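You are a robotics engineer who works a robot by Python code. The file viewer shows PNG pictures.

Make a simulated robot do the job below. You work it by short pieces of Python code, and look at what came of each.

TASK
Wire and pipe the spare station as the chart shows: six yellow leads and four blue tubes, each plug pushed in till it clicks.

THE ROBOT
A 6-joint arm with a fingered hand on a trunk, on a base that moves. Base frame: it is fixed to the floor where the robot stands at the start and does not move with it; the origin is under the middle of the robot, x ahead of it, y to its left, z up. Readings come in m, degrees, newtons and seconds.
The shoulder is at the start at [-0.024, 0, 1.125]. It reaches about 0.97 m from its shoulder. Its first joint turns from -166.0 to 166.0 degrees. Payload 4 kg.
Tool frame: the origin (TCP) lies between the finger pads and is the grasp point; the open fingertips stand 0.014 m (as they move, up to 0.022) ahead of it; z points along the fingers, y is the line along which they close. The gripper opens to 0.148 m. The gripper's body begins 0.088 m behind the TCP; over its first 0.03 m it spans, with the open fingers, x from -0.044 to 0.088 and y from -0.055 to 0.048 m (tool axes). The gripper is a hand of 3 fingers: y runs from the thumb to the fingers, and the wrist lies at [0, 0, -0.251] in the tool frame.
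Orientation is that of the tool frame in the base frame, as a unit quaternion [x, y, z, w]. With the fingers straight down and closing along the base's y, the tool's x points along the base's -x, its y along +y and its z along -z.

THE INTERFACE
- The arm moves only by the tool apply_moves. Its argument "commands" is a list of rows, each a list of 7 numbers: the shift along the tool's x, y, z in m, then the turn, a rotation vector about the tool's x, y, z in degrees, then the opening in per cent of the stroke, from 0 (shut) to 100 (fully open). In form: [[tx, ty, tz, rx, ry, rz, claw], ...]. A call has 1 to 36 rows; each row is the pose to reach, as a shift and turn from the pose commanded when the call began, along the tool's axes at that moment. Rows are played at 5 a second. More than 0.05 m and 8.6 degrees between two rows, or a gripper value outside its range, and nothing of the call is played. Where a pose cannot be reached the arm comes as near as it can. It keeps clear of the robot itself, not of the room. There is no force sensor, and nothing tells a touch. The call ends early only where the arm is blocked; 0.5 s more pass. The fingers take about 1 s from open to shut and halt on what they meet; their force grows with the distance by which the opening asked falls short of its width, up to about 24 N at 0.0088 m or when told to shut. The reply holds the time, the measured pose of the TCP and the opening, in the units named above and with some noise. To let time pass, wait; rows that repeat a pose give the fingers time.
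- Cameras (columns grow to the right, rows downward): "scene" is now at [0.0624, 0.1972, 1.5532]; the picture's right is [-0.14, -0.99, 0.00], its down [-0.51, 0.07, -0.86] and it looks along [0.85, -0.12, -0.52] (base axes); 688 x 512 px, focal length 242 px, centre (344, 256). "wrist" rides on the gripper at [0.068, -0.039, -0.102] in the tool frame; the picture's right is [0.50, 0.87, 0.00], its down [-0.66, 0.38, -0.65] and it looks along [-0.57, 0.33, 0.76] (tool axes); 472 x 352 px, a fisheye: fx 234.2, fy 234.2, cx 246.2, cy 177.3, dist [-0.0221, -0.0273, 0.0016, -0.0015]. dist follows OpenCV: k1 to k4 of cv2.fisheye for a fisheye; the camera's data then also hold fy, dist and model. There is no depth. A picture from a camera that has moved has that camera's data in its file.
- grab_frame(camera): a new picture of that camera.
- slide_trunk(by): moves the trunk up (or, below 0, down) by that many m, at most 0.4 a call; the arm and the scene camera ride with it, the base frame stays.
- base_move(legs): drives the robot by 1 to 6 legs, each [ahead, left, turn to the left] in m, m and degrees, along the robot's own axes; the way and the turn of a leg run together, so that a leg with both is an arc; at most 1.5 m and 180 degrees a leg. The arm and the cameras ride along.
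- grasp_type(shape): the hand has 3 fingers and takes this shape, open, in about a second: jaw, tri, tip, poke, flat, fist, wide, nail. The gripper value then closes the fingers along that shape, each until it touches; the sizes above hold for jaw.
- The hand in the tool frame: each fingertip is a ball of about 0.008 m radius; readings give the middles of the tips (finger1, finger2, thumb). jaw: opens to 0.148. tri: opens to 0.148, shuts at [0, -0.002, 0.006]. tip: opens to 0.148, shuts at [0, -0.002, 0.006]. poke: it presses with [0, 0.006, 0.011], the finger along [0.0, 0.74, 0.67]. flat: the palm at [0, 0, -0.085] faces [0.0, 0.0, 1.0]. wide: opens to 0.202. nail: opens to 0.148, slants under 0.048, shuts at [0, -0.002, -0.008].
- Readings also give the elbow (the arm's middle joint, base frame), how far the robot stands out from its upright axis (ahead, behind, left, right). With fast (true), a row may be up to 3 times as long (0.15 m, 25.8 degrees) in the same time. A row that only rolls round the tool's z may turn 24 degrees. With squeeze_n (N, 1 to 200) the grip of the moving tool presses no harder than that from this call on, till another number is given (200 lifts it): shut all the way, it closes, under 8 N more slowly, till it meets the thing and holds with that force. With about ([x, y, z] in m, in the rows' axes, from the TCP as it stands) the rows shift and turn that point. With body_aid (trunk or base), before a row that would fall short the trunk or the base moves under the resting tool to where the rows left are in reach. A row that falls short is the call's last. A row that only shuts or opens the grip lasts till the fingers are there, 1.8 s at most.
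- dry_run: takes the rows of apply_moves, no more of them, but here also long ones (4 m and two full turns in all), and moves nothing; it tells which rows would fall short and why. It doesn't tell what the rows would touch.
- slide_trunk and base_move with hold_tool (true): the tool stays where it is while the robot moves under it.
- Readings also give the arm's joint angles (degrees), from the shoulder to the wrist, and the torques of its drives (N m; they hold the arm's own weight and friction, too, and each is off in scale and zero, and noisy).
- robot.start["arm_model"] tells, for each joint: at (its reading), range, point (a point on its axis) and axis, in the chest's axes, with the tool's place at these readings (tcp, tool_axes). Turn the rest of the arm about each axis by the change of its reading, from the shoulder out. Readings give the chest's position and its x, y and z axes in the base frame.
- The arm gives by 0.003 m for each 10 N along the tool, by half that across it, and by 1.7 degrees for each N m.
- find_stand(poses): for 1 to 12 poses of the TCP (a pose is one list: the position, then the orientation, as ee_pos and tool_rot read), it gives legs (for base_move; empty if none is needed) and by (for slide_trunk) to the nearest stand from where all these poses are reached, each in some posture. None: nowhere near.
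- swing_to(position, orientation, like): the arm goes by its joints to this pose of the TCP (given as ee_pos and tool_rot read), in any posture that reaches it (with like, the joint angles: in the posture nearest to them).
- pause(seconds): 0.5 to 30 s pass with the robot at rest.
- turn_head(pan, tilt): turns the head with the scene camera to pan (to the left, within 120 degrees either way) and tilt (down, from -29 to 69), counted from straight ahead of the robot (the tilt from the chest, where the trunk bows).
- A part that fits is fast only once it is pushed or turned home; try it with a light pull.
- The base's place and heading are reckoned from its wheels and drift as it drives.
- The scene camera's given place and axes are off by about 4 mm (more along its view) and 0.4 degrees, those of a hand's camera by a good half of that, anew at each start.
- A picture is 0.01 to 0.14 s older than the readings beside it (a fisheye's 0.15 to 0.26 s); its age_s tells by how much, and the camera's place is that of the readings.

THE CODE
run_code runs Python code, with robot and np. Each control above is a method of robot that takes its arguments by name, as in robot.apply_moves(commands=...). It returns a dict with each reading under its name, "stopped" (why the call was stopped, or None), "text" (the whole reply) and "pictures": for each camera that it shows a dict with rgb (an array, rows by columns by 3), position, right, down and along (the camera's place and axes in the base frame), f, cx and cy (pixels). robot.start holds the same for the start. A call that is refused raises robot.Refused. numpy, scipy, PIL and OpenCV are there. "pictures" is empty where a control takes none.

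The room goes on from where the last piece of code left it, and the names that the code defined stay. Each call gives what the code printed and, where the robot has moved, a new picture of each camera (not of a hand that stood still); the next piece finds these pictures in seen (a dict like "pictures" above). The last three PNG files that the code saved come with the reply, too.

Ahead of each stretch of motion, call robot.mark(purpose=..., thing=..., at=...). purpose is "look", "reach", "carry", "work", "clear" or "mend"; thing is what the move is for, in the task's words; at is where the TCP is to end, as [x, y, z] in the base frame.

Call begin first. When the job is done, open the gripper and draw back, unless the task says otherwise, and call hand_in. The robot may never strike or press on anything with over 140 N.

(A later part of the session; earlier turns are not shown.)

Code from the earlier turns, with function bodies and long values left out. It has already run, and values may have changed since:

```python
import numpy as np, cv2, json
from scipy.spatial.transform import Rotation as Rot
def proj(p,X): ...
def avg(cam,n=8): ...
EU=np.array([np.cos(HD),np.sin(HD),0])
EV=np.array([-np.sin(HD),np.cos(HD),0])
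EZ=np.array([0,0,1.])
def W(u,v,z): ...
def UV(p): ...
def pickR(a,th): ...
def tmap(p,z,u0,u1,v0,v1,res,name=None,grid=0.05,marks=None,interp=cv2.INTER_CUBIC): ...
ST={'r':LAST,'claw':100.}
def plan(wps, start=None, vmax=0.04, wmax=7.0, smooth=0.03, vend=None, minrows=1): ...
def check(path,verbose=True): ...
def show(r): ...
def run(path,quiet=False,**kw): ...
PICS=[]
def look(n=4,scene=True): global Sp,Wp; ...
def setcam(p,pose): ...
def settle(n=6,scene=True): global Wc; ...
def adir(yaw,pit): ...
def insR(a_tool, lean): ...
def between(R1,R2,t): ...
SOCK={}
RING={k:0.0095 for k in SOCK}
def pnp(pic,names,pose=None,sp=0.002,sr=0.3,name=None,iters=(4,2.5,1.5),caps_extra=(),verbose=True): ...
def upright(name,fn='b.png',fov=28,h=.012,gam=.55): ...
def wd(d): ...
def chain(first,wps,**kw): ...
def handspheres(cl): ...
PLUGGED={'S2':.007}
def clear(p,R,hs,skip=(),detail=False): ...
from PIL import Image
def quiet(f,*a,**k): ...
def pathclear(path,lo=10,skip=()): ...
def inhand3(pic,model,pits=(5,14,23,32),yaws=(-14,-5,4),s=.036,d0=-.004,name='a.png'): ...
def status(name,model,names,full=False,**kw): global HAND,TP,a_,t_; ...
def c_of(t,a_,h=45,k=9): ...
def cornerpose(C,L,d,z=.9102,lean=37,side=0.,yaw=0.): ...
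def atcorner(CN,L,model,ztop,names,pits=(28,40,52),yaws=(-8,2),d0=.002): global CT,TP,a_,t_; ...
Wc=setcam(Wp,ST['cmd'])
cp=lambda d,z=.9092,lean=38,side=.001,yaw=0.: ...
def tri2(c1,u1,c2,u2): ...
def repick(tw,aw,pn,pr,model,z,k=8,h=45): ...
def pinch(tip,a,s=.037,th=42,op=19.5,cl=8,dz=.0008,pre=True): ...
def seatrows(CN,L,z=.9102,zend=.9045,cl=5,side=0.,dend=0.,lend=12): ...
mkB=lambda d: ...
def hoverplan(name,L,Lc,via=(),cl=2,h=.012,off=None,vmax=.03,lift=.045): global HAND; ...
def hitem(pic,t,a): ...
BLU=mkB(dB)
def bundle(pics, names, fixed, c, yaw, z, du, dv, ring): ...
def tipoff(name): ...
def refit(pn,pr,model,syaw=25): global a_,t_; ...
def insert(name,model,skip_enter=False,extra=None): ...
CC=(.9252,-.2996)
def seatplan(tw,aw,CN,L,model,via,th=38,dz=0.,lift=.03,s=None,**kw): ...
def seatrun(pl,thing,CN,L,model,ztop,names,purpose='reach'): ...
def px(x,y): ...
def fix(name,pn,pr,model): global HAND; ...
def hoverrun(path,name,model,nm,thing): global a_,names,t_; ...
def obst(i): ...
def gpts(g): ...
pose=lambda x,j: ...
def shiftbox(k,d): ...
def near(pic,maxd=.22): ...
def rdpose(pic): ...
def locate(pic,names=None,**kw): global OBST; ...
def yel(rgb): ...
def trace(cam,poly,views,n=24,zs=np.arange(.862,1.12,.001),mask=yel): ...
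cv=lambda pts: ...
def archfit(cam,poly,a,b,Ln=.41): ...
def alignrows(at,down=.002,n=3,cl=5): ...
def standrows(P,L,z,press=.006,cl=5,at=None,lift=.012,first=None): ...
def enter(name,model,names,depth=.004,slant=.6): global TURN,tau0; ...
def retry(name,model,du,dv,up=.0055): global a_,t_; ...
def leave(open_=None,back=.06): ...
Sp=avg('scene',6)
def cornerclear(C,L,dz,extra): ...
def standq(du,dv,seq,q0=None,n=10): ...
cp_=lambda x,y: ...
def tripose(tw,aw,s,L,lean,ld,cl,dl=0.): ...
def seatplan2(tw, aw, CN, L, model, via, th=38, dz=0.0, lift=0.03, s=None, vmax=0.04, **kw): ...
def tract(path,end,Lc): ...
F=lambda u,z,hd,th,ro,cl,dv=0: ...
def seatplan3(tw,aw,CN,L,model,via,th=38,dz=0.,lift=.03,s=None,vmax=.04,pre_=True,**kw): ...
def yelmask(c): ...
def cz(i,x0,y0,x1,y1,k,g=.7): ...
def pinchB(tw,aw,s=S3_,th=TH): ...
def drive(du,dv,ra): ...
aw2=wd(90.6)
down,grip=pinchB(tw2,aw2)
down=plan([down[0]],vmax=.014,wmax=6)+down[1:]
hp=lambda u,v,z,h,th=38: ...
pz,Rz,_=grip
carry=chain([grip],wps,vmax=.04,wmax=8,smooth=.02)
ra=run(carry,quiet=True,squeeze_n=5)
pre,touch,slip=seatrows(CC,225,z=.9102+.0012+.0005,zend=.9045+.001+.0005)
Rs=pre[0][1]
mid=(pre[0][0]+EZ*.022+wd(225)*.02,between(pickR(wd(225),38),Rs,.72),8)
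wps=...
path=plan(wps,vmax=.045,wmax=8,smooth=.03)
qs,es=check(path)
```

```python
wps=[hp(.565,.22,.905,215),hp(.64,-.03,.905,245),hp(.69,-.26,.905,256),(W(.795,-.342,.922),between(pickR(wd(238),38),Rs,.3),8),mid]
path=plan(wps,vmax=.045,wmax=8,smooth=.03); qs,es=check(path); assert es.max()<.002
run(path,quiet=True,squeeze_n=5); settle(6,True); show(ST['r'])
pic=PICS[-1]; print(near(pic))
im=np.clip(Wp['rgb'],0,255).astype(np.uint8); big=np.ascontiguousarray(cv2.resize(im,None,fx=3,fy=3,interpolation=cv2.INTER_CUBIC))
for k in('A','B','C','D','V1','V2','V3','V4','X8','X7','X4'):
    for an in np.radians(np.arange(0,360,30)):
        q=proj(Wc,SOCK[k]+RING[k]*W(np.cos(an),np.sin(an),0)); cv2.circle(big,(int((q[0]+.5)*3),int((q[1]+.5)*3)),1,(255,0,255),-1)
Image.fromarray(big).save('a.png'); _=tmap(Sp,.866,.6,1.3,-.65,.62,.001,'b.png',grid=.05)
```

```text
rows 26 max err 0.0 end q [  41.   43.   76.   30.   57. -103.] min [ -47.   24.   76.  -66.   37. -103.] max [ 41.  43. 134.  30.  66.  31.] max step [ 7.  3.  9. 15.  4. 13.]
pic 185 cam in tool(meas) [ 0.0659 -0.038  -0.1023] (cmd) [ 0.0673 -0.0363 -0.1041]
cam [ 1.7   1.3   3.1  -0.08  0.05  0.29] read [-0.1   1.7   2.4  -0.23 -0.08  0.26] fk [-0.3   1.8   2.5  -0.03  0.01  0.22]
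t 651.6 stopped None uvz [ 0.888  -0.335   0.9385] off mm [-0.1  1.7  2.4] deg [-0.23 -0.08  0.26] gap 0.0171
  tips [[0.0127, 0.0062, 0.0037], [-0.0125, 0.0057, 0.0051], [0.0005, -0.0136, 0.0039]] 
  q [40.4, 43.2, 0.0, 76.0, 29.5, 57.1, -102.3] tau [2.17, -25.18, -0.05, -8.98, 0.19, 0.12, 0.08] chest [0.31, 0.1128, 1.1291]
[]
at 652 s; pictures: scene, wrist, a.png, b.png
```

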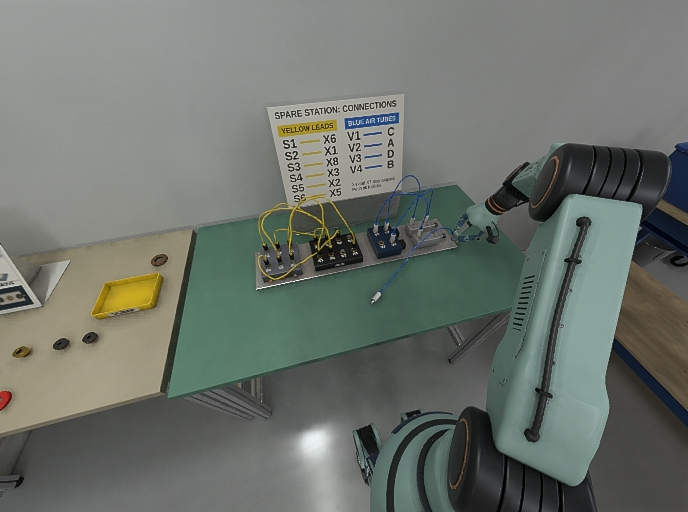

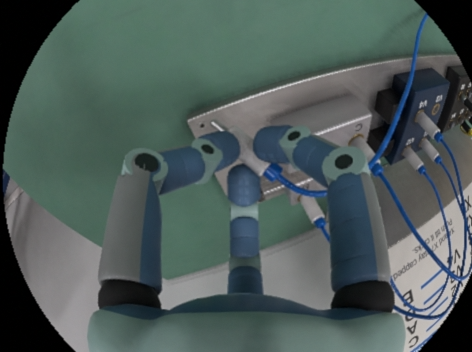

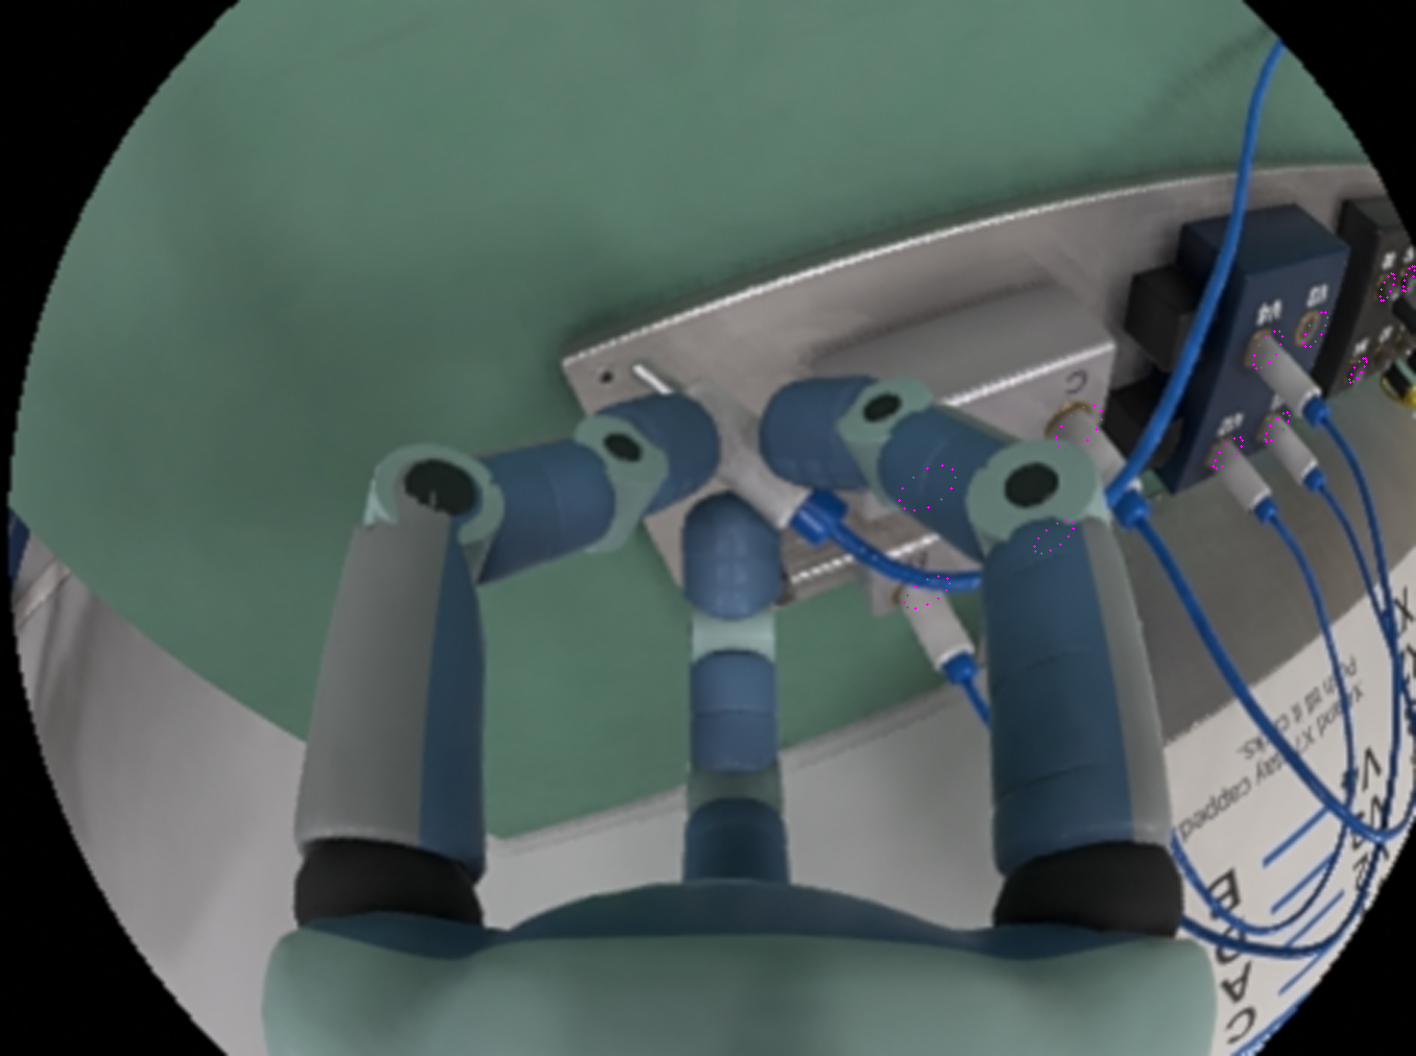

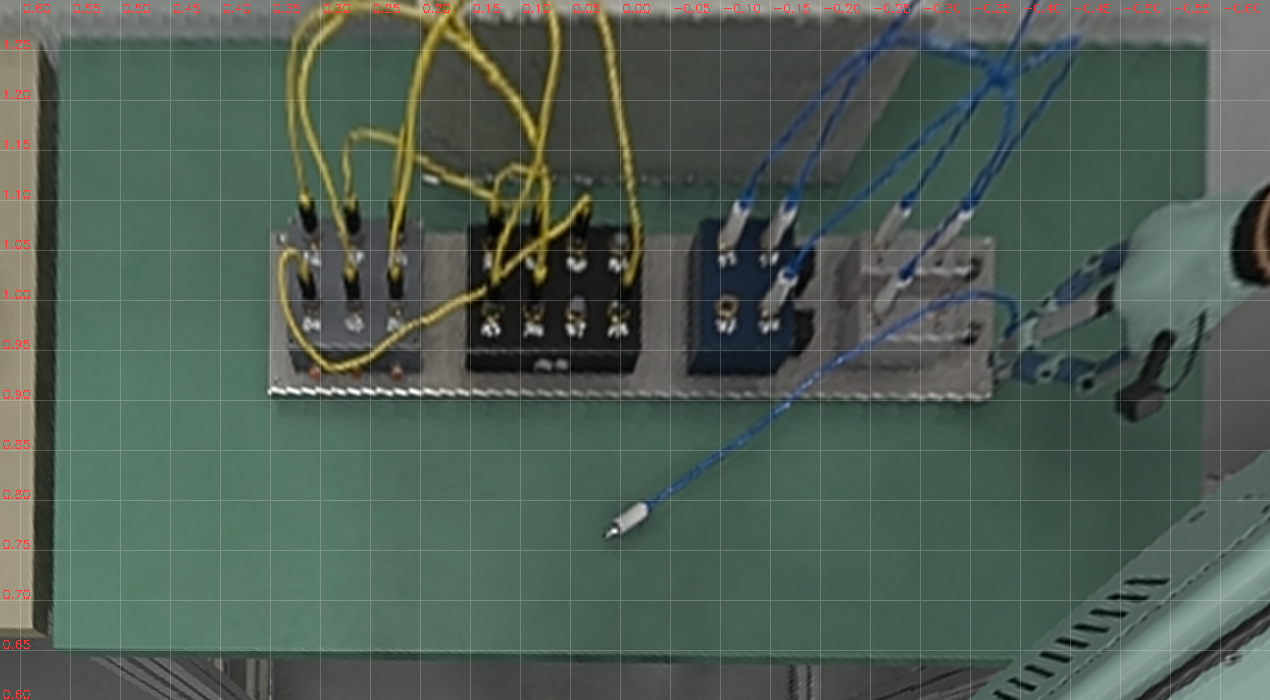

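```python
OBST=[(SOCK[k]+EZ*.004,SOCK[k]+EZ*.036,.0078) for k in PLUGGED]+[(SOCK[k]+EZ*.002,SOCK[k]+EZ*.005,.0075) for k in('X4','X7')]
pc,Rc=pic['cmd']; p1,R1=rdpose(pic); nm=['V1','V2','V3','V4','C','B','X8','X4']
for init in((pc+W(.001,.002,.002),Rc),(p1,R1),(p1+W(.001,-.001,0),R1),(pc+W(.003,0,.002),R1)):
    TP=pnp(pic,nm,pose=init,sp=.004,sr=.4,iters=(3,2.,1.5,1.2))
c=setcam(Wp,TP); x0,y0,k=270,70,7
big=np.ascontiguousarray(cv2.resize((255*(np.clip(Wp['rgb'],0,255)[y0:y0+150,x0:472]/255.)**.7).astype(np.uint8),None,fx=k,fy=k,interpolation=cv2.INTER_CUBIC))
Ps=[SOCK[n]+RING[n]*W(np.cos(an),np.sin(an),0) for n in nm for an in np.radians(np.arange(0,360,20))]+[W(.926,v,z) for v in np.arange(-.2987,-.21,.0058) for z in(.872,.9035)]
for P in Ps:
    q=proj(c,P); cv2.circle(big,(int((q[0]-x0+.5)*k),int((q[1]-y0+.5)*k)),1,(255,0,255),-1)
Image.fromarray(big).save('a.png')
```

```text
pnp: true-cmd mm [-5.43  1.51  6.12] deg [-0.3   0.43 -0.94] dr 0.56 {'V1': (19, 0.72), 'V2': (17, 0.38), 'V3': (34, 0.3), 'V4': (18, 0.31), 'C': (14, 0.25), 'B': (11, 0.31), 'X8': (13, 0.72), 'X4': (17, 0.11)}
pnp: true-cmd mm [-5.28  1.43  6.1 ] deg [-0.29  0.45 -0.88] dr 0.53 {'V1': (19, 0.65), 'V2': (17, 0.35), 'V3': (35, 0.28), 'V4': (19, 0.36), 'C': (14, 0.25), 'B': (11, 0.36), 'X8': (13, 0.7), 'X4': (17, 0.2)}
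pnp: true-cmd mm [-5.16  1.49  6.01] deg [-0.27  0.47 -0.89] dr 0.56 {'V1': (18, 0.65), 'V2': (18, 0.44), 'V3': (34, 0.27), 'V4': (17, 0.21), 'C': (14, 0.22), 'B': (11, 0.32), 'X8': (12, 0.69), 'X4': (17, 0.18)}
pnp: true-cmd mm [-5.16  1.51  5.81] deg [-0.25  0.42 -0.9 ] dr 0.58 {'V1': (19, 0.63), 'V2': (17, 0.4), 'V3': (34, 0.28), 'V4': (17, 0.23), 'C': (14, 0.27), 'B': (11, 0.23), 'X8': (13, 0.63), 'X4': (17, 0.15)}
at 652 s; pictures: a.png
```

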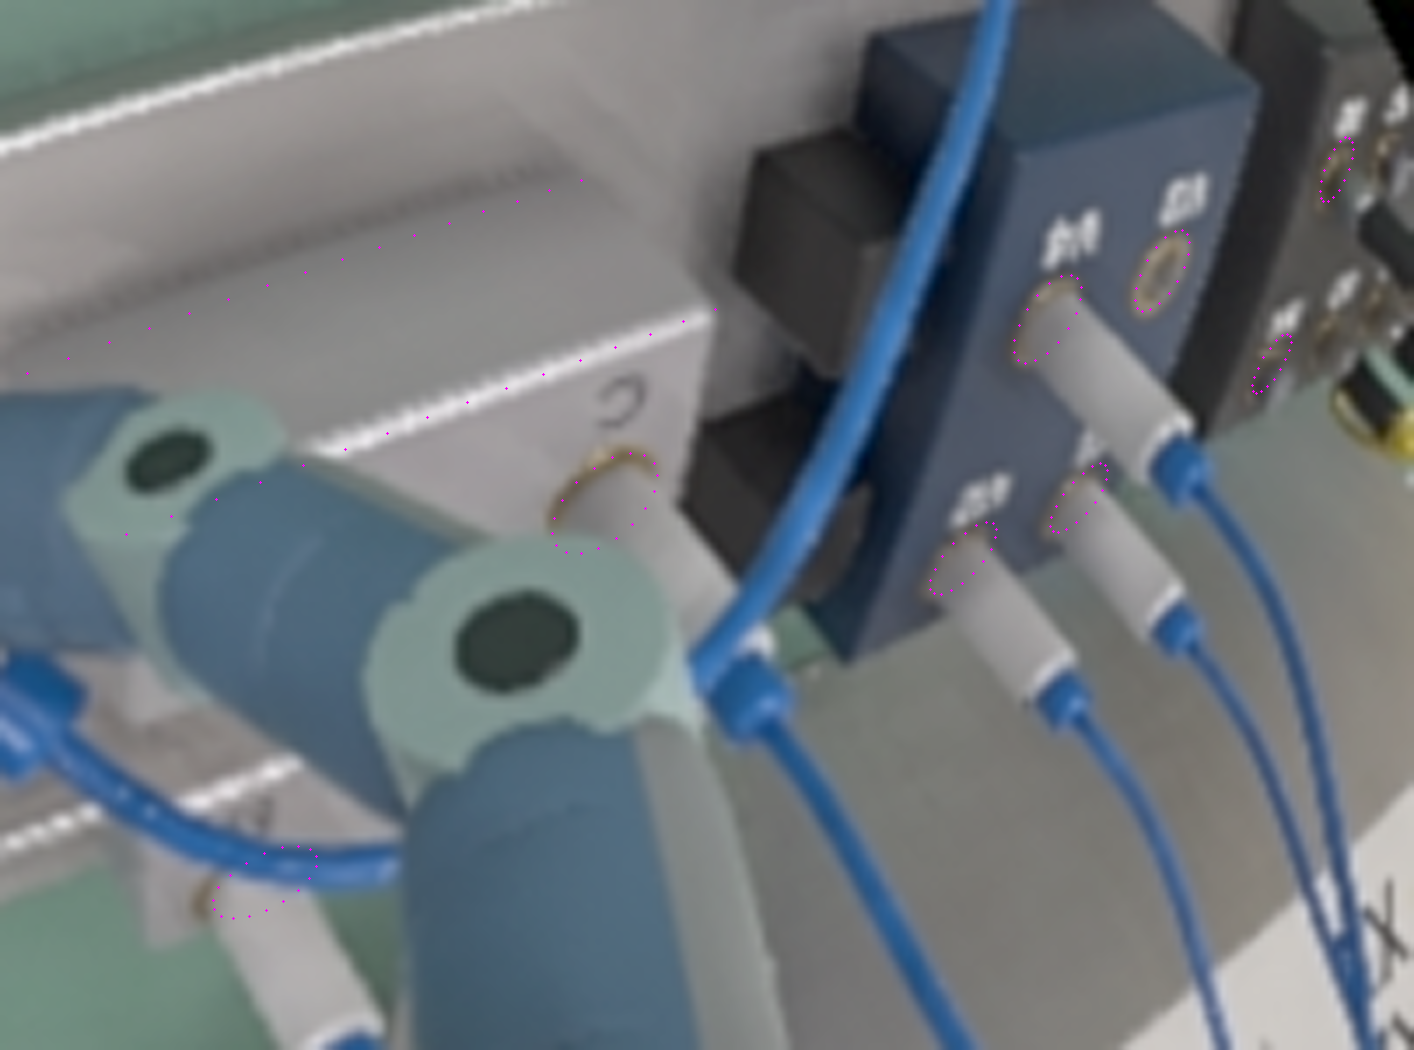

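```python
def patch(c,u,v,z,h,res):
    g=np.arange(-h,h+res/2,res); U,V=np.meshgrid(u+g,v+g,indexing='ij'); q=proj(c,U[...,None]*EU+V[...,None]*EV+z*EZ).astype(np.float32)
    return cv2.remap(c['rgb'].astype(np.float32),q[...,0],q[...,1],cv2.INTER_CUBIC)
def match(c0,c1,u,v,z,h,res,m):
    A=patch(c0,u,v,z,h,res); B=patch(c1,u,v,z,h+m,res); s=cv2.matchTemplate(B,A,cv2.TM_CCOEFF_NORMED); i,j=np.unravel_index(s.argmax(),s.shape)
    return (i*res-m,j*res-m,float(s.max()))
def rigid2(P,D):
    A=np.zeros((2*len(P),3)); A[0::2,0]=1; A[1::2,1]=1; A[0::2,2]=-(P[:,1]+.3); A[1::2,2]=P[:,0]-.92
    x=np.linalg.lstsq(A,D.ravel(),rcond=None)[0]; return np.round(x*[1000,1000,57.3],2),round(float(np.std(A@x-D.ravel()))*1000,2)
pts=[(.91,.335,.872),(.95,.30,.9),(.945,.23,.9),(.94,.13,.897),(.94,.03,.897),(.92,.07,.885),(.95,-.085,.9035),(1.0,-.09,.9035),(.66,.56,.86),(1.245,.56,.86),(1.112,.67,.87),(1.02,.66,.88),(.80,.80,.87)]
for i in(178,179,177,170):
    S0=PICS[i]['S']
    if S0 is None: continue
    S1=dict(Sp); S1.update({k:S0[k] for k in('position','right','down','along')}); S1.pop('_f',None)
    R_=np.array([match(S0,S1,*p,.025,.00025,.012) for p in pts]); ok=R_[:,2]>.85
    print(i,'base moved (at CC, mm, deg):',rigid2(np.array(pts)[ok],-R_[ok,:2]),ok.sum(),'read diff',np.round(UV(np.array(Sp['position'])-np.array(S0['position']))*1000,1))
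    R_=np.array([match(S0,Sp,*p,.025,.00025,.012) for p in pts]); ok=R_[:,2]>.85; print('   true - odometry',rigid2(np.array(pts)[ok],-R_[ok,:2]))
wp_=[(.907,-.348,.872,.013),(.938,-.228,.9035,.011),(.945,-.086,.9035,.016),(.94,-.125,.9035,.012),(.897,-.25,.872,.012),(.92,-.065,.9035,.01)]
for i in(178,179,182):
    c0=setcam(PICS[i]['W'],PICS[i]['TP']); print(i,[np.round(np.array(match(c0,Wc,*p[:3],p[3],.0002,.008))*[-1000,-1000,1],2).tolist() for p in wp_])
```

```text
178 base moved (at CC, mm, deg): (array([-3.09, -0.24,  0.03]), 0.61) 8 read diff [-2.1 -0.4 -0.1]
   true - odometry (array([0.03, 1.27, 0.13]), 0.58)
179 base moved (at CC, mm, deg): (array([-3.05, -0.27,  0.03]), 0.58) 8 read diff [-2.2 -0.6  0. ]
   true - odometry (array([-0.01,  1.24,  0.13]), 0.56)
177 base moved (at CC, mm, deg): (array([-3.18, -0.14,  0.02]), 0.55) 8 read diff [-2.2 -0.6  0. ]
   true - odometry (array([-0.12,  1.31,  0.13]), 0.55)
170 base moved (at CC, mm, deg): (array([-3.02, -0.24,  0.04]), 0.63) 8 read diff [-2.1 -0.7  0. ]
   true - odometry (array([0.29, 1.32, 0.16]), 0.61)
178 [[4.0, -8.0, 0.64], [3.8, 5.4, 0.9], [2.8, 8.0, 0.95], [3.2, 7.8, 0.98], [3.4, -7.6, 0.98], [8.0, -1.0, 0.91]]
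179 [[5.6, -8.0, 0.58], [3.2, 4.6, 0.85], [2.6, 8.0, 0.82], [2.8, 7.4, 0.85], [5.0, 1.0, 0.95], [8.0, 8.0, 1.0]]
182 [[6.0, -8.0, 0.64], [3.4, 4.6, 0.8], [2.6, 8.0, 0.83], [2.8, 7.4, 0.84], [5.0, -8.0, 0.95], [8.0, 8.0, 0.57]]
at 652 s; pictures: none, as the robot has not moved
```

```python
p,R=ST['cmd']; ST['cmd']=(p+W(-.0002,.0023,.001),Rot.from_rotvec(EZ*np.radians(.17)).as_matrix()@R)
wps=[(pre[0][0]+EZ*.012+wd(225)*.009,between(pickR(wd(225),38),Rs,.97),8)]+pre
carry=plan(wps,vmax=.03,wmax=8,smooth=.012)+touch; qs,es=check(carry+slip); assert es.max()<.002
robot.mark(purpose="carry",thing="plug of the last blue tube, seating it in the fingers on the way to D",at=[float(x) for x in slip[-1][0]])
r1=run(carry,quiet=True,squeeze_n=5); r2=run(slip,quiet=True,squeeze_n=2); settle(4,True)
for r in (r1,r2): print(r['time_s'],r['fingertips'],r['joint torques'])
show(ST['r']); atcorner(CC,225,BLU,.904,None,pits=(3,13,23,33),yaws=(-18,-6,6,18),d0=-.007)
```

```text
rows 15 max err 0.0 end q [ 33.  46.  73.  20.  54. -90.] min [  33.   44.   73.   20.   54. -124.] max [ 46.  50.  77.  56.  63. -90.] max step [2. 2. 1. 8. 3. 7.]
pic 186 cam in tool(meas) [ 0.0691 -0.038  -0.1021] (cmd) [ 0.0684 -0.0379 -0.104 ]
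cam [ 0.6   0.8   2.8  -0.16 -0.23  0.05] read [ 0.8  -0.5   2.4  -0.07 -0.31  0.13] fk [ 0.1   0.2   1.4  -0.15 -0.34  0.12]
653.5 [[0.0128, 0.0056, 0.0042], [-0.0116, 0.0039, 0.004], [0.0005, -0.0136, 0.0039]] [-2.15, -25.19, 0.12, -7.71, 0.94, 1.2, 0.03]
656.3 [[0.013, 0.0072, 0.0052], [-0.0116, 0.0061, 0.0052], [-0.0002, -0.0169, 0.0058]] [0.44, -25.58, -0.17, -9.64, 0.48, 0.04, 0.09]
t 656.8 stopped None uvz [ 0.9202 -0.306   0.911 ] off mm [ 0.8 -0.5  2.4] deg [-0.07 -0.31  0.13] gap 0.0173
  tips [[0.013, 0.0072, 0.0052], [-0.0116, 0.0061, 0.0052], [-0.0002, -0.0169, 0.0058]] 
  q [33.3, 45.9, 0.0, 73.1, 20.0, 53.5, -90.2] tau [0.03, -25.86, -0.44, -9.38, 0.5, 0.03, 0.05] chest [0.3099, 0.1125, 1.1291]
[5.76, 5.76, 5.69, 5.62, 5.2]
in hand: tip [ -6.4 -10.1  37.5] yaw,pitch [-11.7  13.8] pinch s 36.1 side -0.2 delta -8.4 n 86 res 0.19
pnp: true-cmd mm [1.91 1.24 1.62] deg [-0.13 -0.27  0.1 ] dr -0.07 {'C': (4, 0.17), 'D': (21, 0.2)}
tip [ 0.9259 -0.3104  0.8697] dir [ 0.13 -0.17 -0.98] apex at s 35.5, axis out 6.2 side 0.8 nut side 6.0 out 6.9
at 657 s; pictures: scene, wrist, a.png, b.png
```

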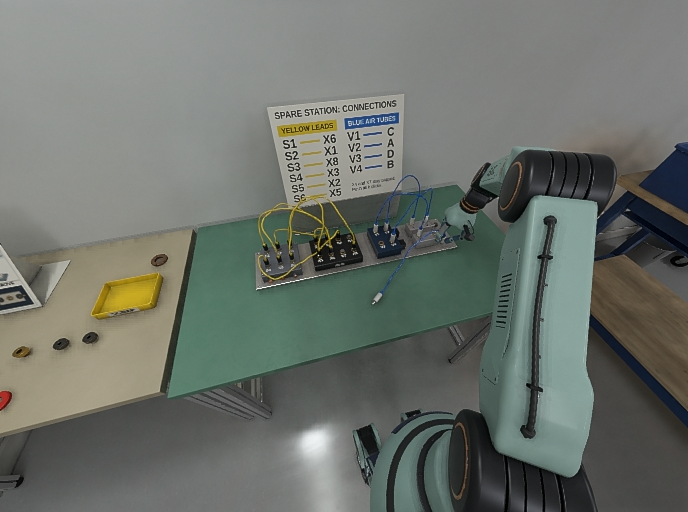

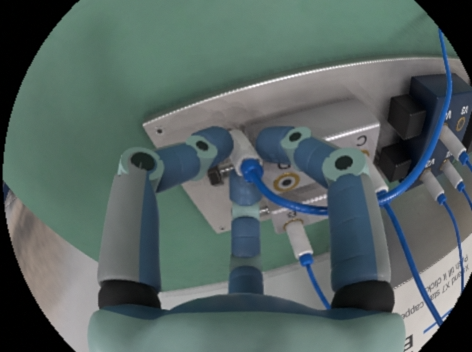

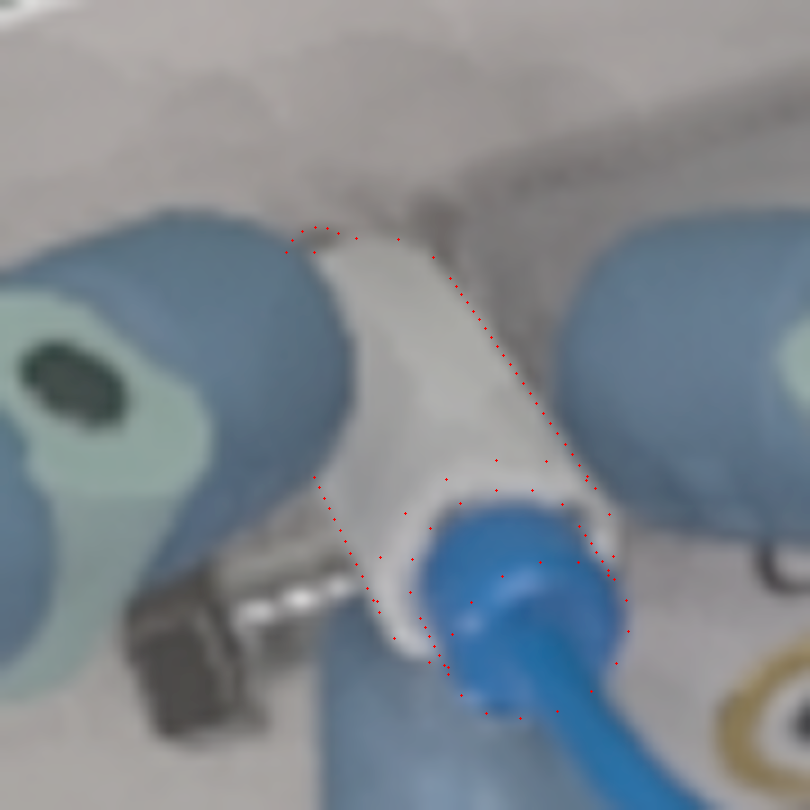

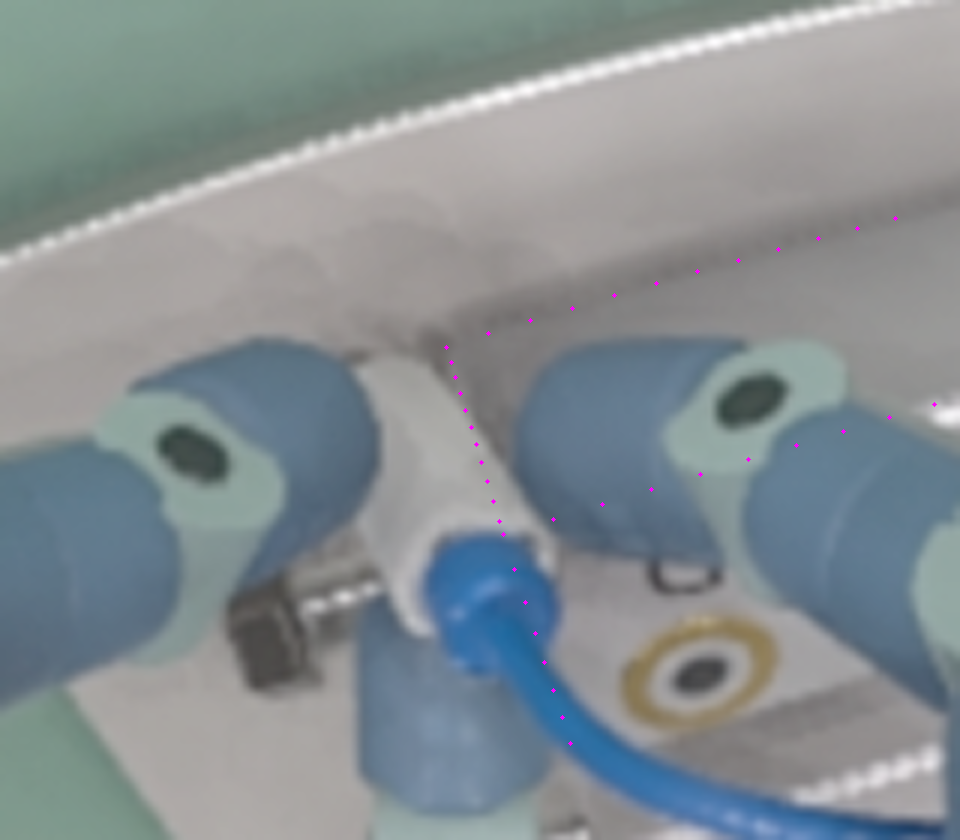

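```python
p0,R0=ST['cmd']; G=np.array([0,0,.0055]); G0=p0+R0@G; R2=insR(adir(0,np.radians(10)),232)
d=W(.0042,-.0068,-.0018); path=[]
for k,kz in((.15,.6),(.55,.85),(1,1)):
    R=between(R0,R2,k); path.append((G0+d*[k,k,kz]-R@G,R,5))
print([clear(p+W(.0015,.001,.0015),R,handspheres(10.5),detail=True)[:2] for p,R,c in path])
run(path,quiet=True,squeeze_n=2); settle(6,False); show(ST['r'])
t_,a_=inhand3(PICS[-1],BLU,pits=(2,12,22),yaws=(-12,-2,8),d0=-.007)
```

```text
[[(0.6, 'cyl', 'f0'), (0.6, 'rod', 'f1')], [(-0.4, 'cyl', 'f0'), (0.1, 'rod', 'f1')], [(-1.5, 'cyl', 'f0'), (-0.3, 'rod', 'f1')]]
pic 187 cam in tool(meas) [ 0.0683 -0.0394 -0.1018] (cmd) [ 0.0685 -0.0379 -0.1028]
cam [ 0.7   1.5   1.6   0.07 -0.3   0.08] read [ 1.3   1.4   1.8   0.05 -0.36  0.09] fk [-0.8   0.3   1.9   0.04 -0.32  0.14]
t 658.3 stopped None uvz [ 0.9251 -0.3107  0.9087] off mm [1.3 1.4 1.8] deg [ 0.05 -0.36  0.09] gap 0.0169
  tips [[0.0161, 0.0083, 0.0062], [-0.0116, 0.0061, 0.0052], [0.0002, -0.015, 0.0052]] 
  q [33.0, 48.1, 0.0, 68.5, 17.1, 57.1, -94.5] tau [1.97, -26.93, -0.1, -10.25, 0.28, -0.69, 0.09] chest [0.3098, 0.1127, 1.1291]
[5.86, 5.86, 5.36, 5.1, 4.47]
in hand: tip [-6.  -6.2 36.4] yaw,pitch [-14.1  11.7] pinch s 33.9 side -0.6 delta -6.7 n 84 res 0.23
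at 658 s; pictures: scene, wrist, a.png
```

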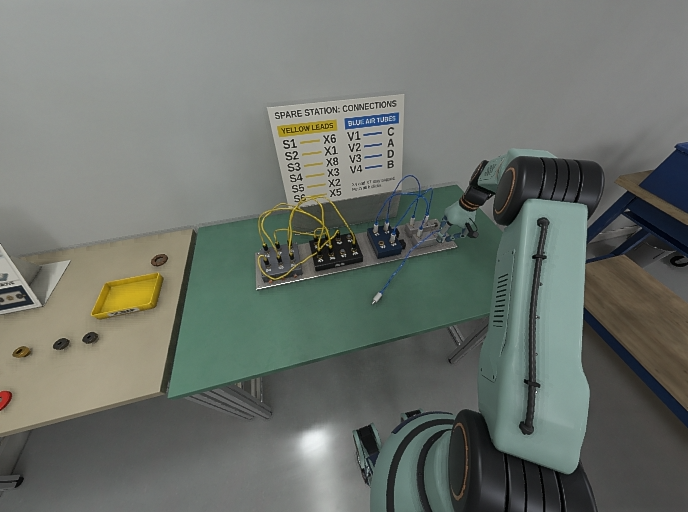

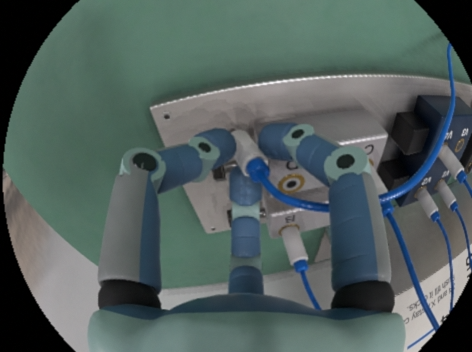

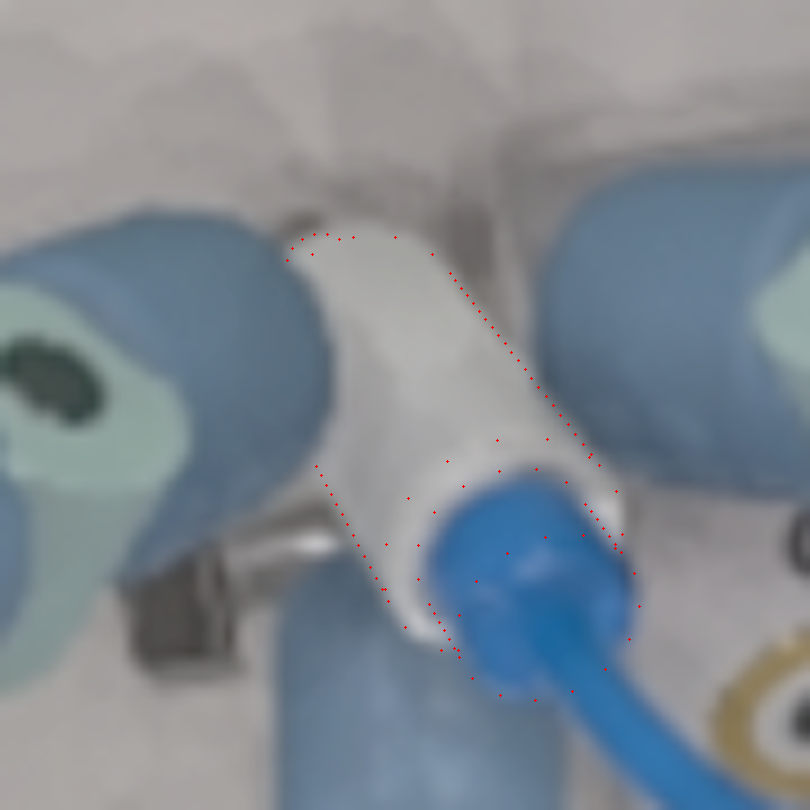

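```python
for L in(205,225,245,260,275):
    print('L',L)
    try: path=hoverplan('D',L,232,via=[],off=W(.0005,.001,.0012),h=.012,lift=.058)
    except AssertionError: print('unreachable')
    R=path[-1][1]; print(np.round(check([path[-1],(path[-1][0]-EZ*.03,R,2)],False)[0][-1]))
```

```text
L 205
rows 10 max err 0.0 end q [ 31.  53.  52.  18.  75. -63.] min [ 31.  45.  51.  16.  58. -94.] max [ 34.  53.  68.  18.  76. -63.] max step [1. 2. 4. 1. 4. 8.]
clear (20.7, 'C', 'f0') hover (20.7, 'C', 'f0') seated [(11.4, 'cyl', 'f2'), (13.5, 'C', 'f0'), (18.1, 'rod', 'f2'), (18.7, 'cyl2', 'f1')]
nose [[0.928, -0.317, 0.883], [0.93, -0.316, 0.927], [0.945, -0.297, 0.931], [0.955, -0.285, 0.923]]
[ 31.  55.  53.  18.  72. -63.]
L 225
rows 8 max err 0.0 end q [ 30.  58.  41.  15.  84. -79.] min [ 30.  46.  41.  15.  58. -94.] max [ 34.  58.  68.  17.  84. -79.] max step [ 2.  6. 12.  1. 11.  7.]
clear (19.8, 'B', 'f1') hover (19.8, 'B', 'f1') seated [(11.4, 'cyl', 'f2'), (12.5, 'B', 'f1'), (16.1, 'C', 'f0'), (17.2, 'cyl2', 'f1')]
nose [[0.928, -0.317, 0.883], [0.933, -0.311, 0.928], [0.954, -0.285, 0.923]]
[ 30.  59.  43.  15.  80. -80.]
L 245
rows 9 max err 0.0 end q [ 29.  63.  30.  11.  92. -96.] min [ 29.  46.  30.  11.  58. -96.] max [ 34.  63.  68.  17.  93. -93.] max step [ 2.  6. 13.  2. 10.  1.]
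clear (14.9, 'B', 'f1') hover (14.9, 'B', 'f1') seated [(0.9, 'B', 'f1'), (11.4, 'cyl', 'f2'), (16.9, 'cyl2', 'f1'), (17.2, 'rod', 'f2')]
nose [[0.928, -0.317, 0.883], [0.93, -0.315, 0.927], [0.95, -0.29, 0.931], [0.955, -0.284, 0.915]]
[ 29.  64.  33.  11.  89. -96.]
L 260
rows 10 max err 0.0 end q [  28.   68.   21.    8.   98. -109.] min [  28.   46.   20.    8.   58. -109.] max [ 34.  68.  68.  17.  99. -93.] max step [ 2.  6. 12.  2.  9.  4.]
clear (16.8, 'B', 'f1') hover (16.8, 'B', 'f1') seated [(3.2, 'B', 'f1'), (11.6, 'cyl', 'f2'), (17.2, 'rod', 'f2'), (17.5, 'cyl2', 'f1')]
nose [[0.928, -0.317, 0.884], [0.931, -0.314, 0.928], [0.945, -0.296, 0.931], [0.955, -0.285, 0.923]]
[  27.   68.   25.    8.   94. -109.]
L 275
rows 12 max err 0.0015 end q [  26.   72.   12.    5.  103. -122.] min [  26.   46.   12.    5.   58. -122.] max [ 34.  72.  68.  17. 104. -93.] max step [ 1.  6. 12.  2.  8.  5.]
clear (22.9, 'B', 'f1') hover (22.9, 'B', 'f1') seated [(11.6, 'cyl', 'f2'), (13.4, 'B', 'f1'), (17.3, 'rod', 'f2'), (18.9, 'cyl2', 'f1')]
nose [[0.928, -0.317, 0.884], [0.929, -0.316, 0.928], [0.939, -0.304, 0.93], [0.948, -0.292, 0.931], [0.955, -0.285, 0.923]]
[  26.   71.   18.    5.   98. -122.]
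at 658 s; pictures: none, as the robot has not moved
```

```python
path=hoverplan('D',226,232,via=[],off=W(.0005,.001,.0012),h=.013,lift=.058,vmax=.025)
names=None; robot.mark(purpose="carry",thing="plug of the last blue tube to D",at=[float(x) for x in path[-1][0]])
run(path,quiet=True,squeeze_n=15); settle(6,True); show(ST['r'])
status('D',BLU,None,full=True,pits=(2,10,18),yaws=(-20,-12,-4),d0=-.007,s=.034); _=upright('D')
```

```text
rows 9 max err 0.0 end q [ 30.  58.  41.  15.  84. -80.] min [ 30.  45.  41.  15.  58. -94.] max [ 34.  58.  68.  17.  85. -80.] max step [ 1.  6. 11.  1.  9.  6.]
clear (19.8, 'B', 'f1') hover (19.8, 'B', 'f1') seated [(11.4, 'cyl', 'f2'), (11.7, 'B', 'f1'), (16.4, 'C', 'f0'), (17.1, 'cyl2', 'f1')]
nose [[0.928, -0.317, 0.881], [0.928, -0.318, 0.92], [0.95, -0.29, 0.931], [0.955, -0.284, 0.916]]
pic 188 cam in tool(meas) [ 0.069  -0.0374 -0.1019] (cmd) [ 0.0678 -0.0349 -0.1034]
cam [ 2.7   2.5   1.9   0.06  0.23 -0.17] read [ 2.4   0.7   1.6   0.17  0.08 -0.2 ] fk [-0.1   0.6   0.6   0.07  0.18 -0.17]
t 661.1 stopped None uvz [ 0.9574 -0.2848  0.9555] off mm [2.4 0.7 1.6] deg [ 0.17  0.08 -0.2 ] gap 0.0152
  tips [[0.0133, 0.0076, 0.0052], [-0.0089, 0.004, 0.0043], [-0.0002, -0.0132, 0.0048]] 
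  q [30.0, 57.9, 0.0, 40.8, 14.7, 84.4, -79.7] tau [1.78, -28.61, -0.19, -9.77, 0.18, 0.25, 0.06] chest [0.31, 0.1127, 1.1291]
pnp: true-cmd mm [1.81 1.85 2.68] deg [ 0.09  0.2  -0.29] dr 0.03 {'C': (20, 0.07), 'D': (22, 0.1)}
[5.56, 5.46, 5.45, 5.43, 5.3]
in hand: tip [-3.3 -5.1 36. ] yaw,pitch [-9.   8.5] pinch s 33.0 side -1.4 delta -6.0 n 69 res 0.19
tip-socket mm [-0.25  2.88 14.22] dir [-0.031  0.031 -0.999]
at 661 s; pictures: scene, wrist, a.png, b.png
```

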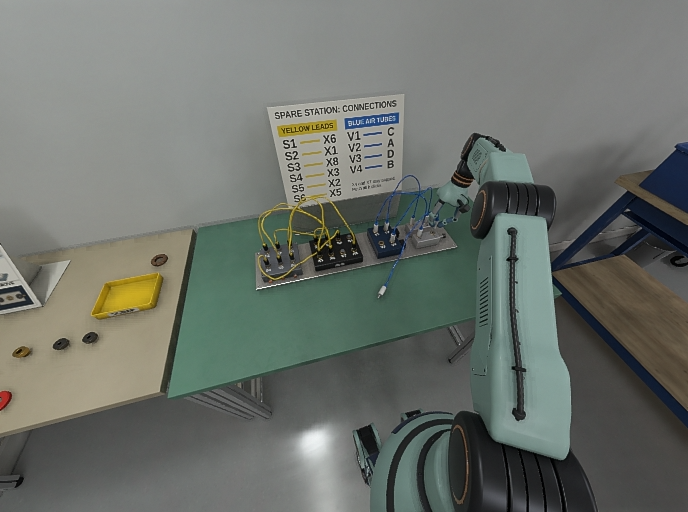

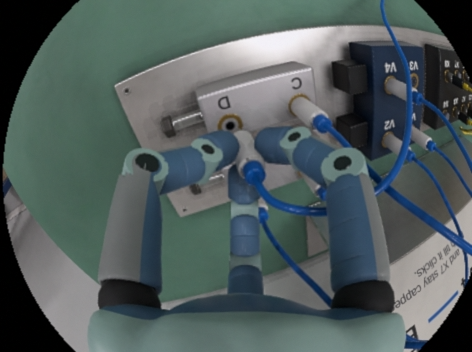

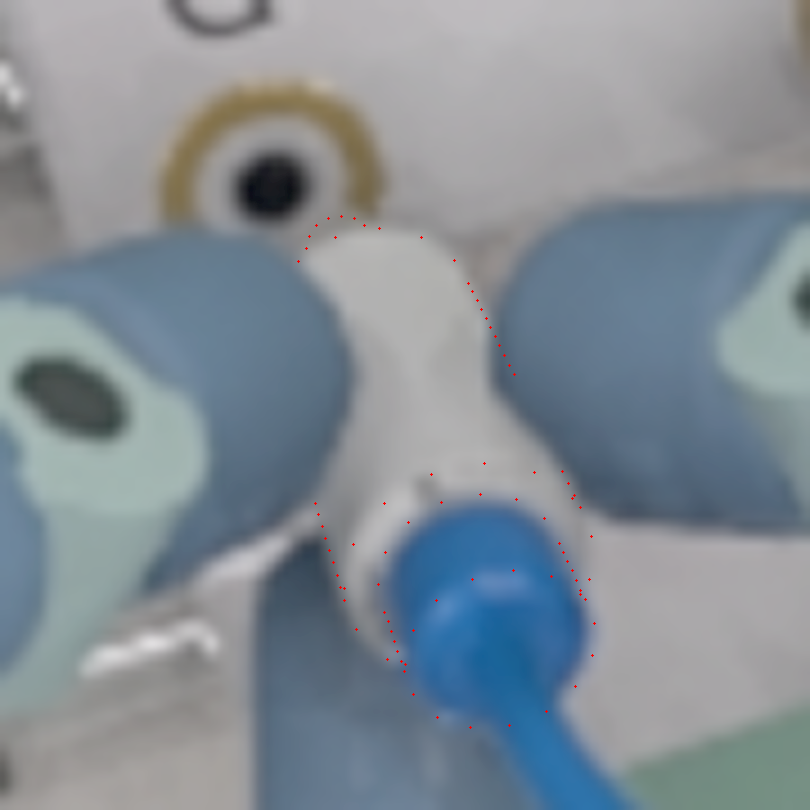

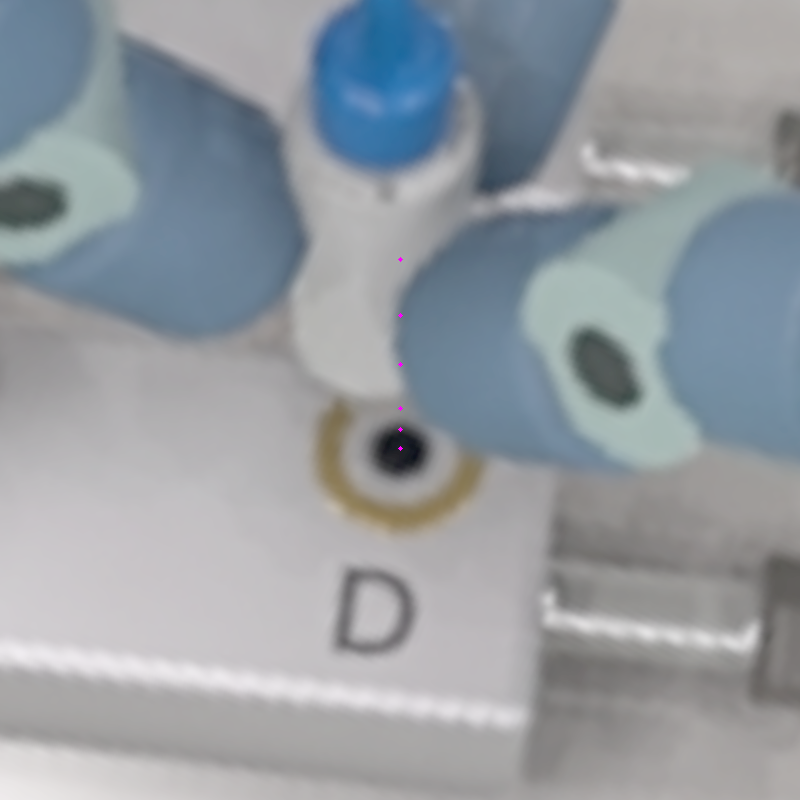

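```python
pic=PICS[-1]; TP=pnp(pic,['C','D','V1','V2','V3','V4'],pose=TP,sp=.003,sr=.2,iters=(2.,1.5,1.2)); pic['TP']=TP; print(tipoff('D'))
insert('D',BLU)
```

```text
pnp: true-cmd mm [1.74 1.89 2.95] deg [ 0.03  0.1  -0.14] dr -0.03 {'C': (20, 0.12), 'D': (22, 0.18), 'V1': (13, 0.8), 'V2': (23, 0.18), 'V3': (24, 0.21), 'V4': (21, 0.16)}
[-0.2601924   2.87291784 14.47872082]
pic 189 cam in tool(meas) [ 0.0678 -0.0394 -0.1029] (cmd) [ 0.0676 -0.0372 -0.1052]
cam [ 1.5   0.9   3.6   0.3   0.05 -0.14] read [ 1.6   1.4   2.6   0.31  0.   -0.1 ] fk [-0.5   0.    2.3   0.28 -0.03 -0.16]
t 663.0 stopped None uvz [ 0.9558 -0.2858  0.9382] off mm [1.6 1.4 2.6] deg [ 0.31  0.   -0.1 ] gap 0.0153
  tips [[0.0133, 0.0076, 0.0052], [-0.0089, 0.004, 0.0043], [0.0008, -0.0125, 0.0033]] 
  q [30.0, 56.0, 0.0, 47.2, 14.6, 77.7, -81.2] tau [1.58, -25.24, -0.05, -8.18, 0.02, 0.05, 0.07] chest [0.3097, 0.1128, 1.1291]
pnp: true-cmd mm [1.05 1.36 4.08] deg [ 0.25 -0.06 -0.37] dr 0.20 {'B': (4, 0.37), 'C': (21, 0.07), 'D': (17, 0.26)}
in hand: tip [-3.2 -4.8 36.1] yaw,pitch [-8.6  8.2] pinch s 33.0 side -1.5 delta -5.8 n 67 res 0.24
tip-socket mm [-0.48 -0.07 -2.85] dir [ 0.001  0.012 -1.   ]
F 5.1
pic 190 cam in tool(meas) [ 0.0684 -0.0401 -0.101 ] (cmd) [ 0.0688 -0.0369 -0.1121]
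cam [ 1.6   0.6  10.9   0.28 -0.29 -0.04] read [ 2.6   0.1  11.7   0.13 -0.28 -0.25] fk [ 1.8   0.2  12.5   0.24 -0.35 -0.14]
t 664.8 stopped None uvz [ 0.9567 -0.2871  0.9275] off mm [ 2.6  0.1 11.7] deg [ 0.13 -0.28 -0.25] gap 0.0163
  tips [[0.0133, 0.0076, 0.0052], [-0.008, 0.0061, 0.003], [-0.0001, -0.0122, 0.0039]] 
  q [29.9, 56.8, 0.0, 47.5, 14.8, 76.4, -81.5] tau [1.01, -14.71, -0.05, -1.92, -0.44, -1.15, 0.09] chest [0.3102, 0.1131, 1.1301]
pnp: true-cmd mm [ 1.12  1.18 11.86] deg [ 0.18 -0.35 -0.08] dr 0.35 {'C': (19, 0.22), 'D': (9, 0.04)}
in hand: tip [-2.8 -4.4 35.3] yaw,pitch [-8.6  8.9] pinch s 33.0 side -1.1 delta -6.2 n 69 res 0.25
tip-socket mm [ -0.17   0.1  -13.95] dir [-0.003  0.003 -1.   ]
F 21.2
pic 191 cam in tool(meas) [ 0.0679 -0.0388 -0.1027] (cmd) [ 0.0671 -0.0374 -0.1007]
cam [ 1.7   1.3  -1.    0.24  0.06 -0.1 ] read [ 1.4   1.2  -1.9   0.21  0.06 -0.1 ] fk [ 1.5   0.   -1.2   0.26  0.05 -0.18]
t 666.1 stopped None uvz [ 0.9556 -0.286   0.9304] off mm [ 1.4  1.2 -1.9] deg [ 0.21  0.06 -0.1 ] gap 0.0154
  tips [[0.0133, 0.0076, 0.0052], [-0.0092, 0.0037, 0.0042], [-0.0001, -0.0122, 0.0039]] 
  q [29.9, 56.3, 0.0, 47.8, 14.6, 76.8, -81.3] tau [2.08, -35.64, -0.03, -14.38, 0.63, 0.57, 0.06] chest [0.3123, 0.1129, 1.1302]
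pnp: true-cmd mm [ 0.64  3.21 -3.31] deg [0.22 0.08 0.05] dr 0.18 {'A': (2, 0.45), 'B': (2, 0.25), 'C': (17, 0.2), 'D': (9, 0.27)}
F -10.7
==> pulled: hand rose 1.4 mm
at 666 s; pictures: scene, wrist, a.png, b.png
```

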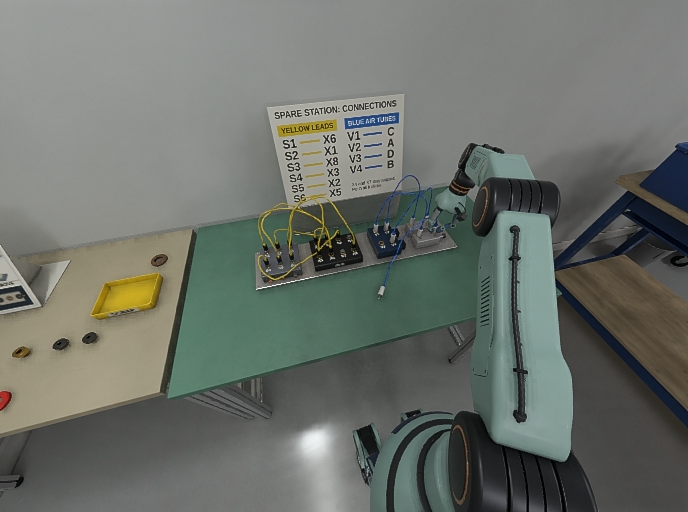

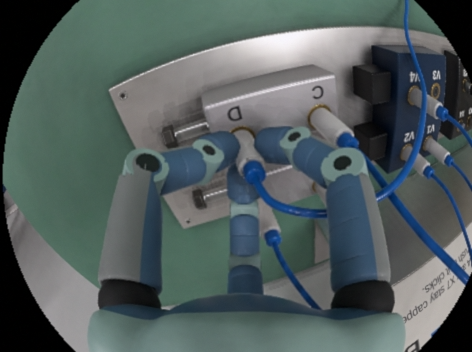

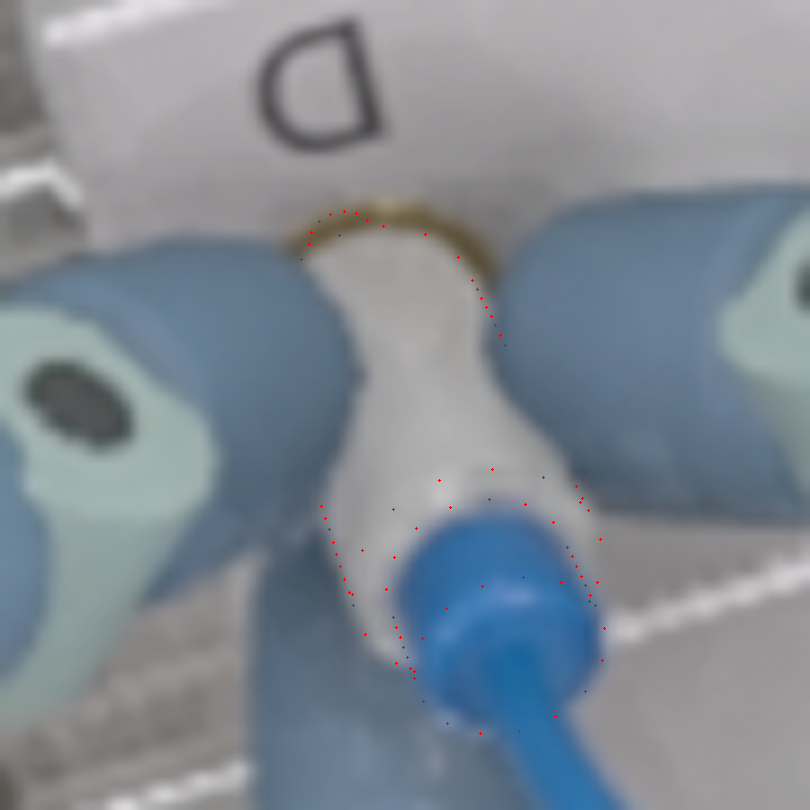

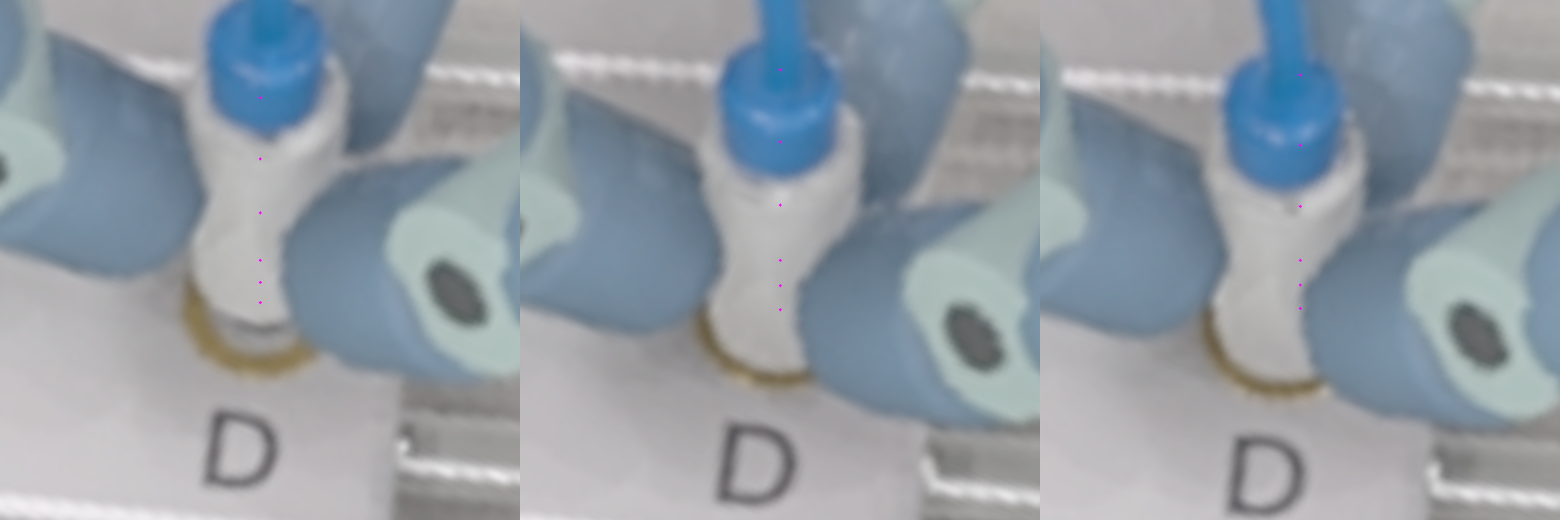

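```python
Sp=avg('scene',8); _=tmap(Sp,.868,.70,1.0,-.33,.07,.0004,'b.png',grid=.05)
print([ (i,np.round(UV(PICS[i]['TP'][0]-PICS[i]['cmd'][0])*1000,1)) for i in(178,186,179,188,180,189)])
```

```text
[(178, array([0. , 0.4, 0.9])), (186, array([1.9, 1.2, 1.6])), (179, array([0.2, 1.7, 1.9])), (188, array([1.7, 1.9, 2.9])), (180, array([-0.3,  1.6,  3.1])), (189, array([1. , 1.4, 4.1]))]
at 666 s; pictures: b.png
```

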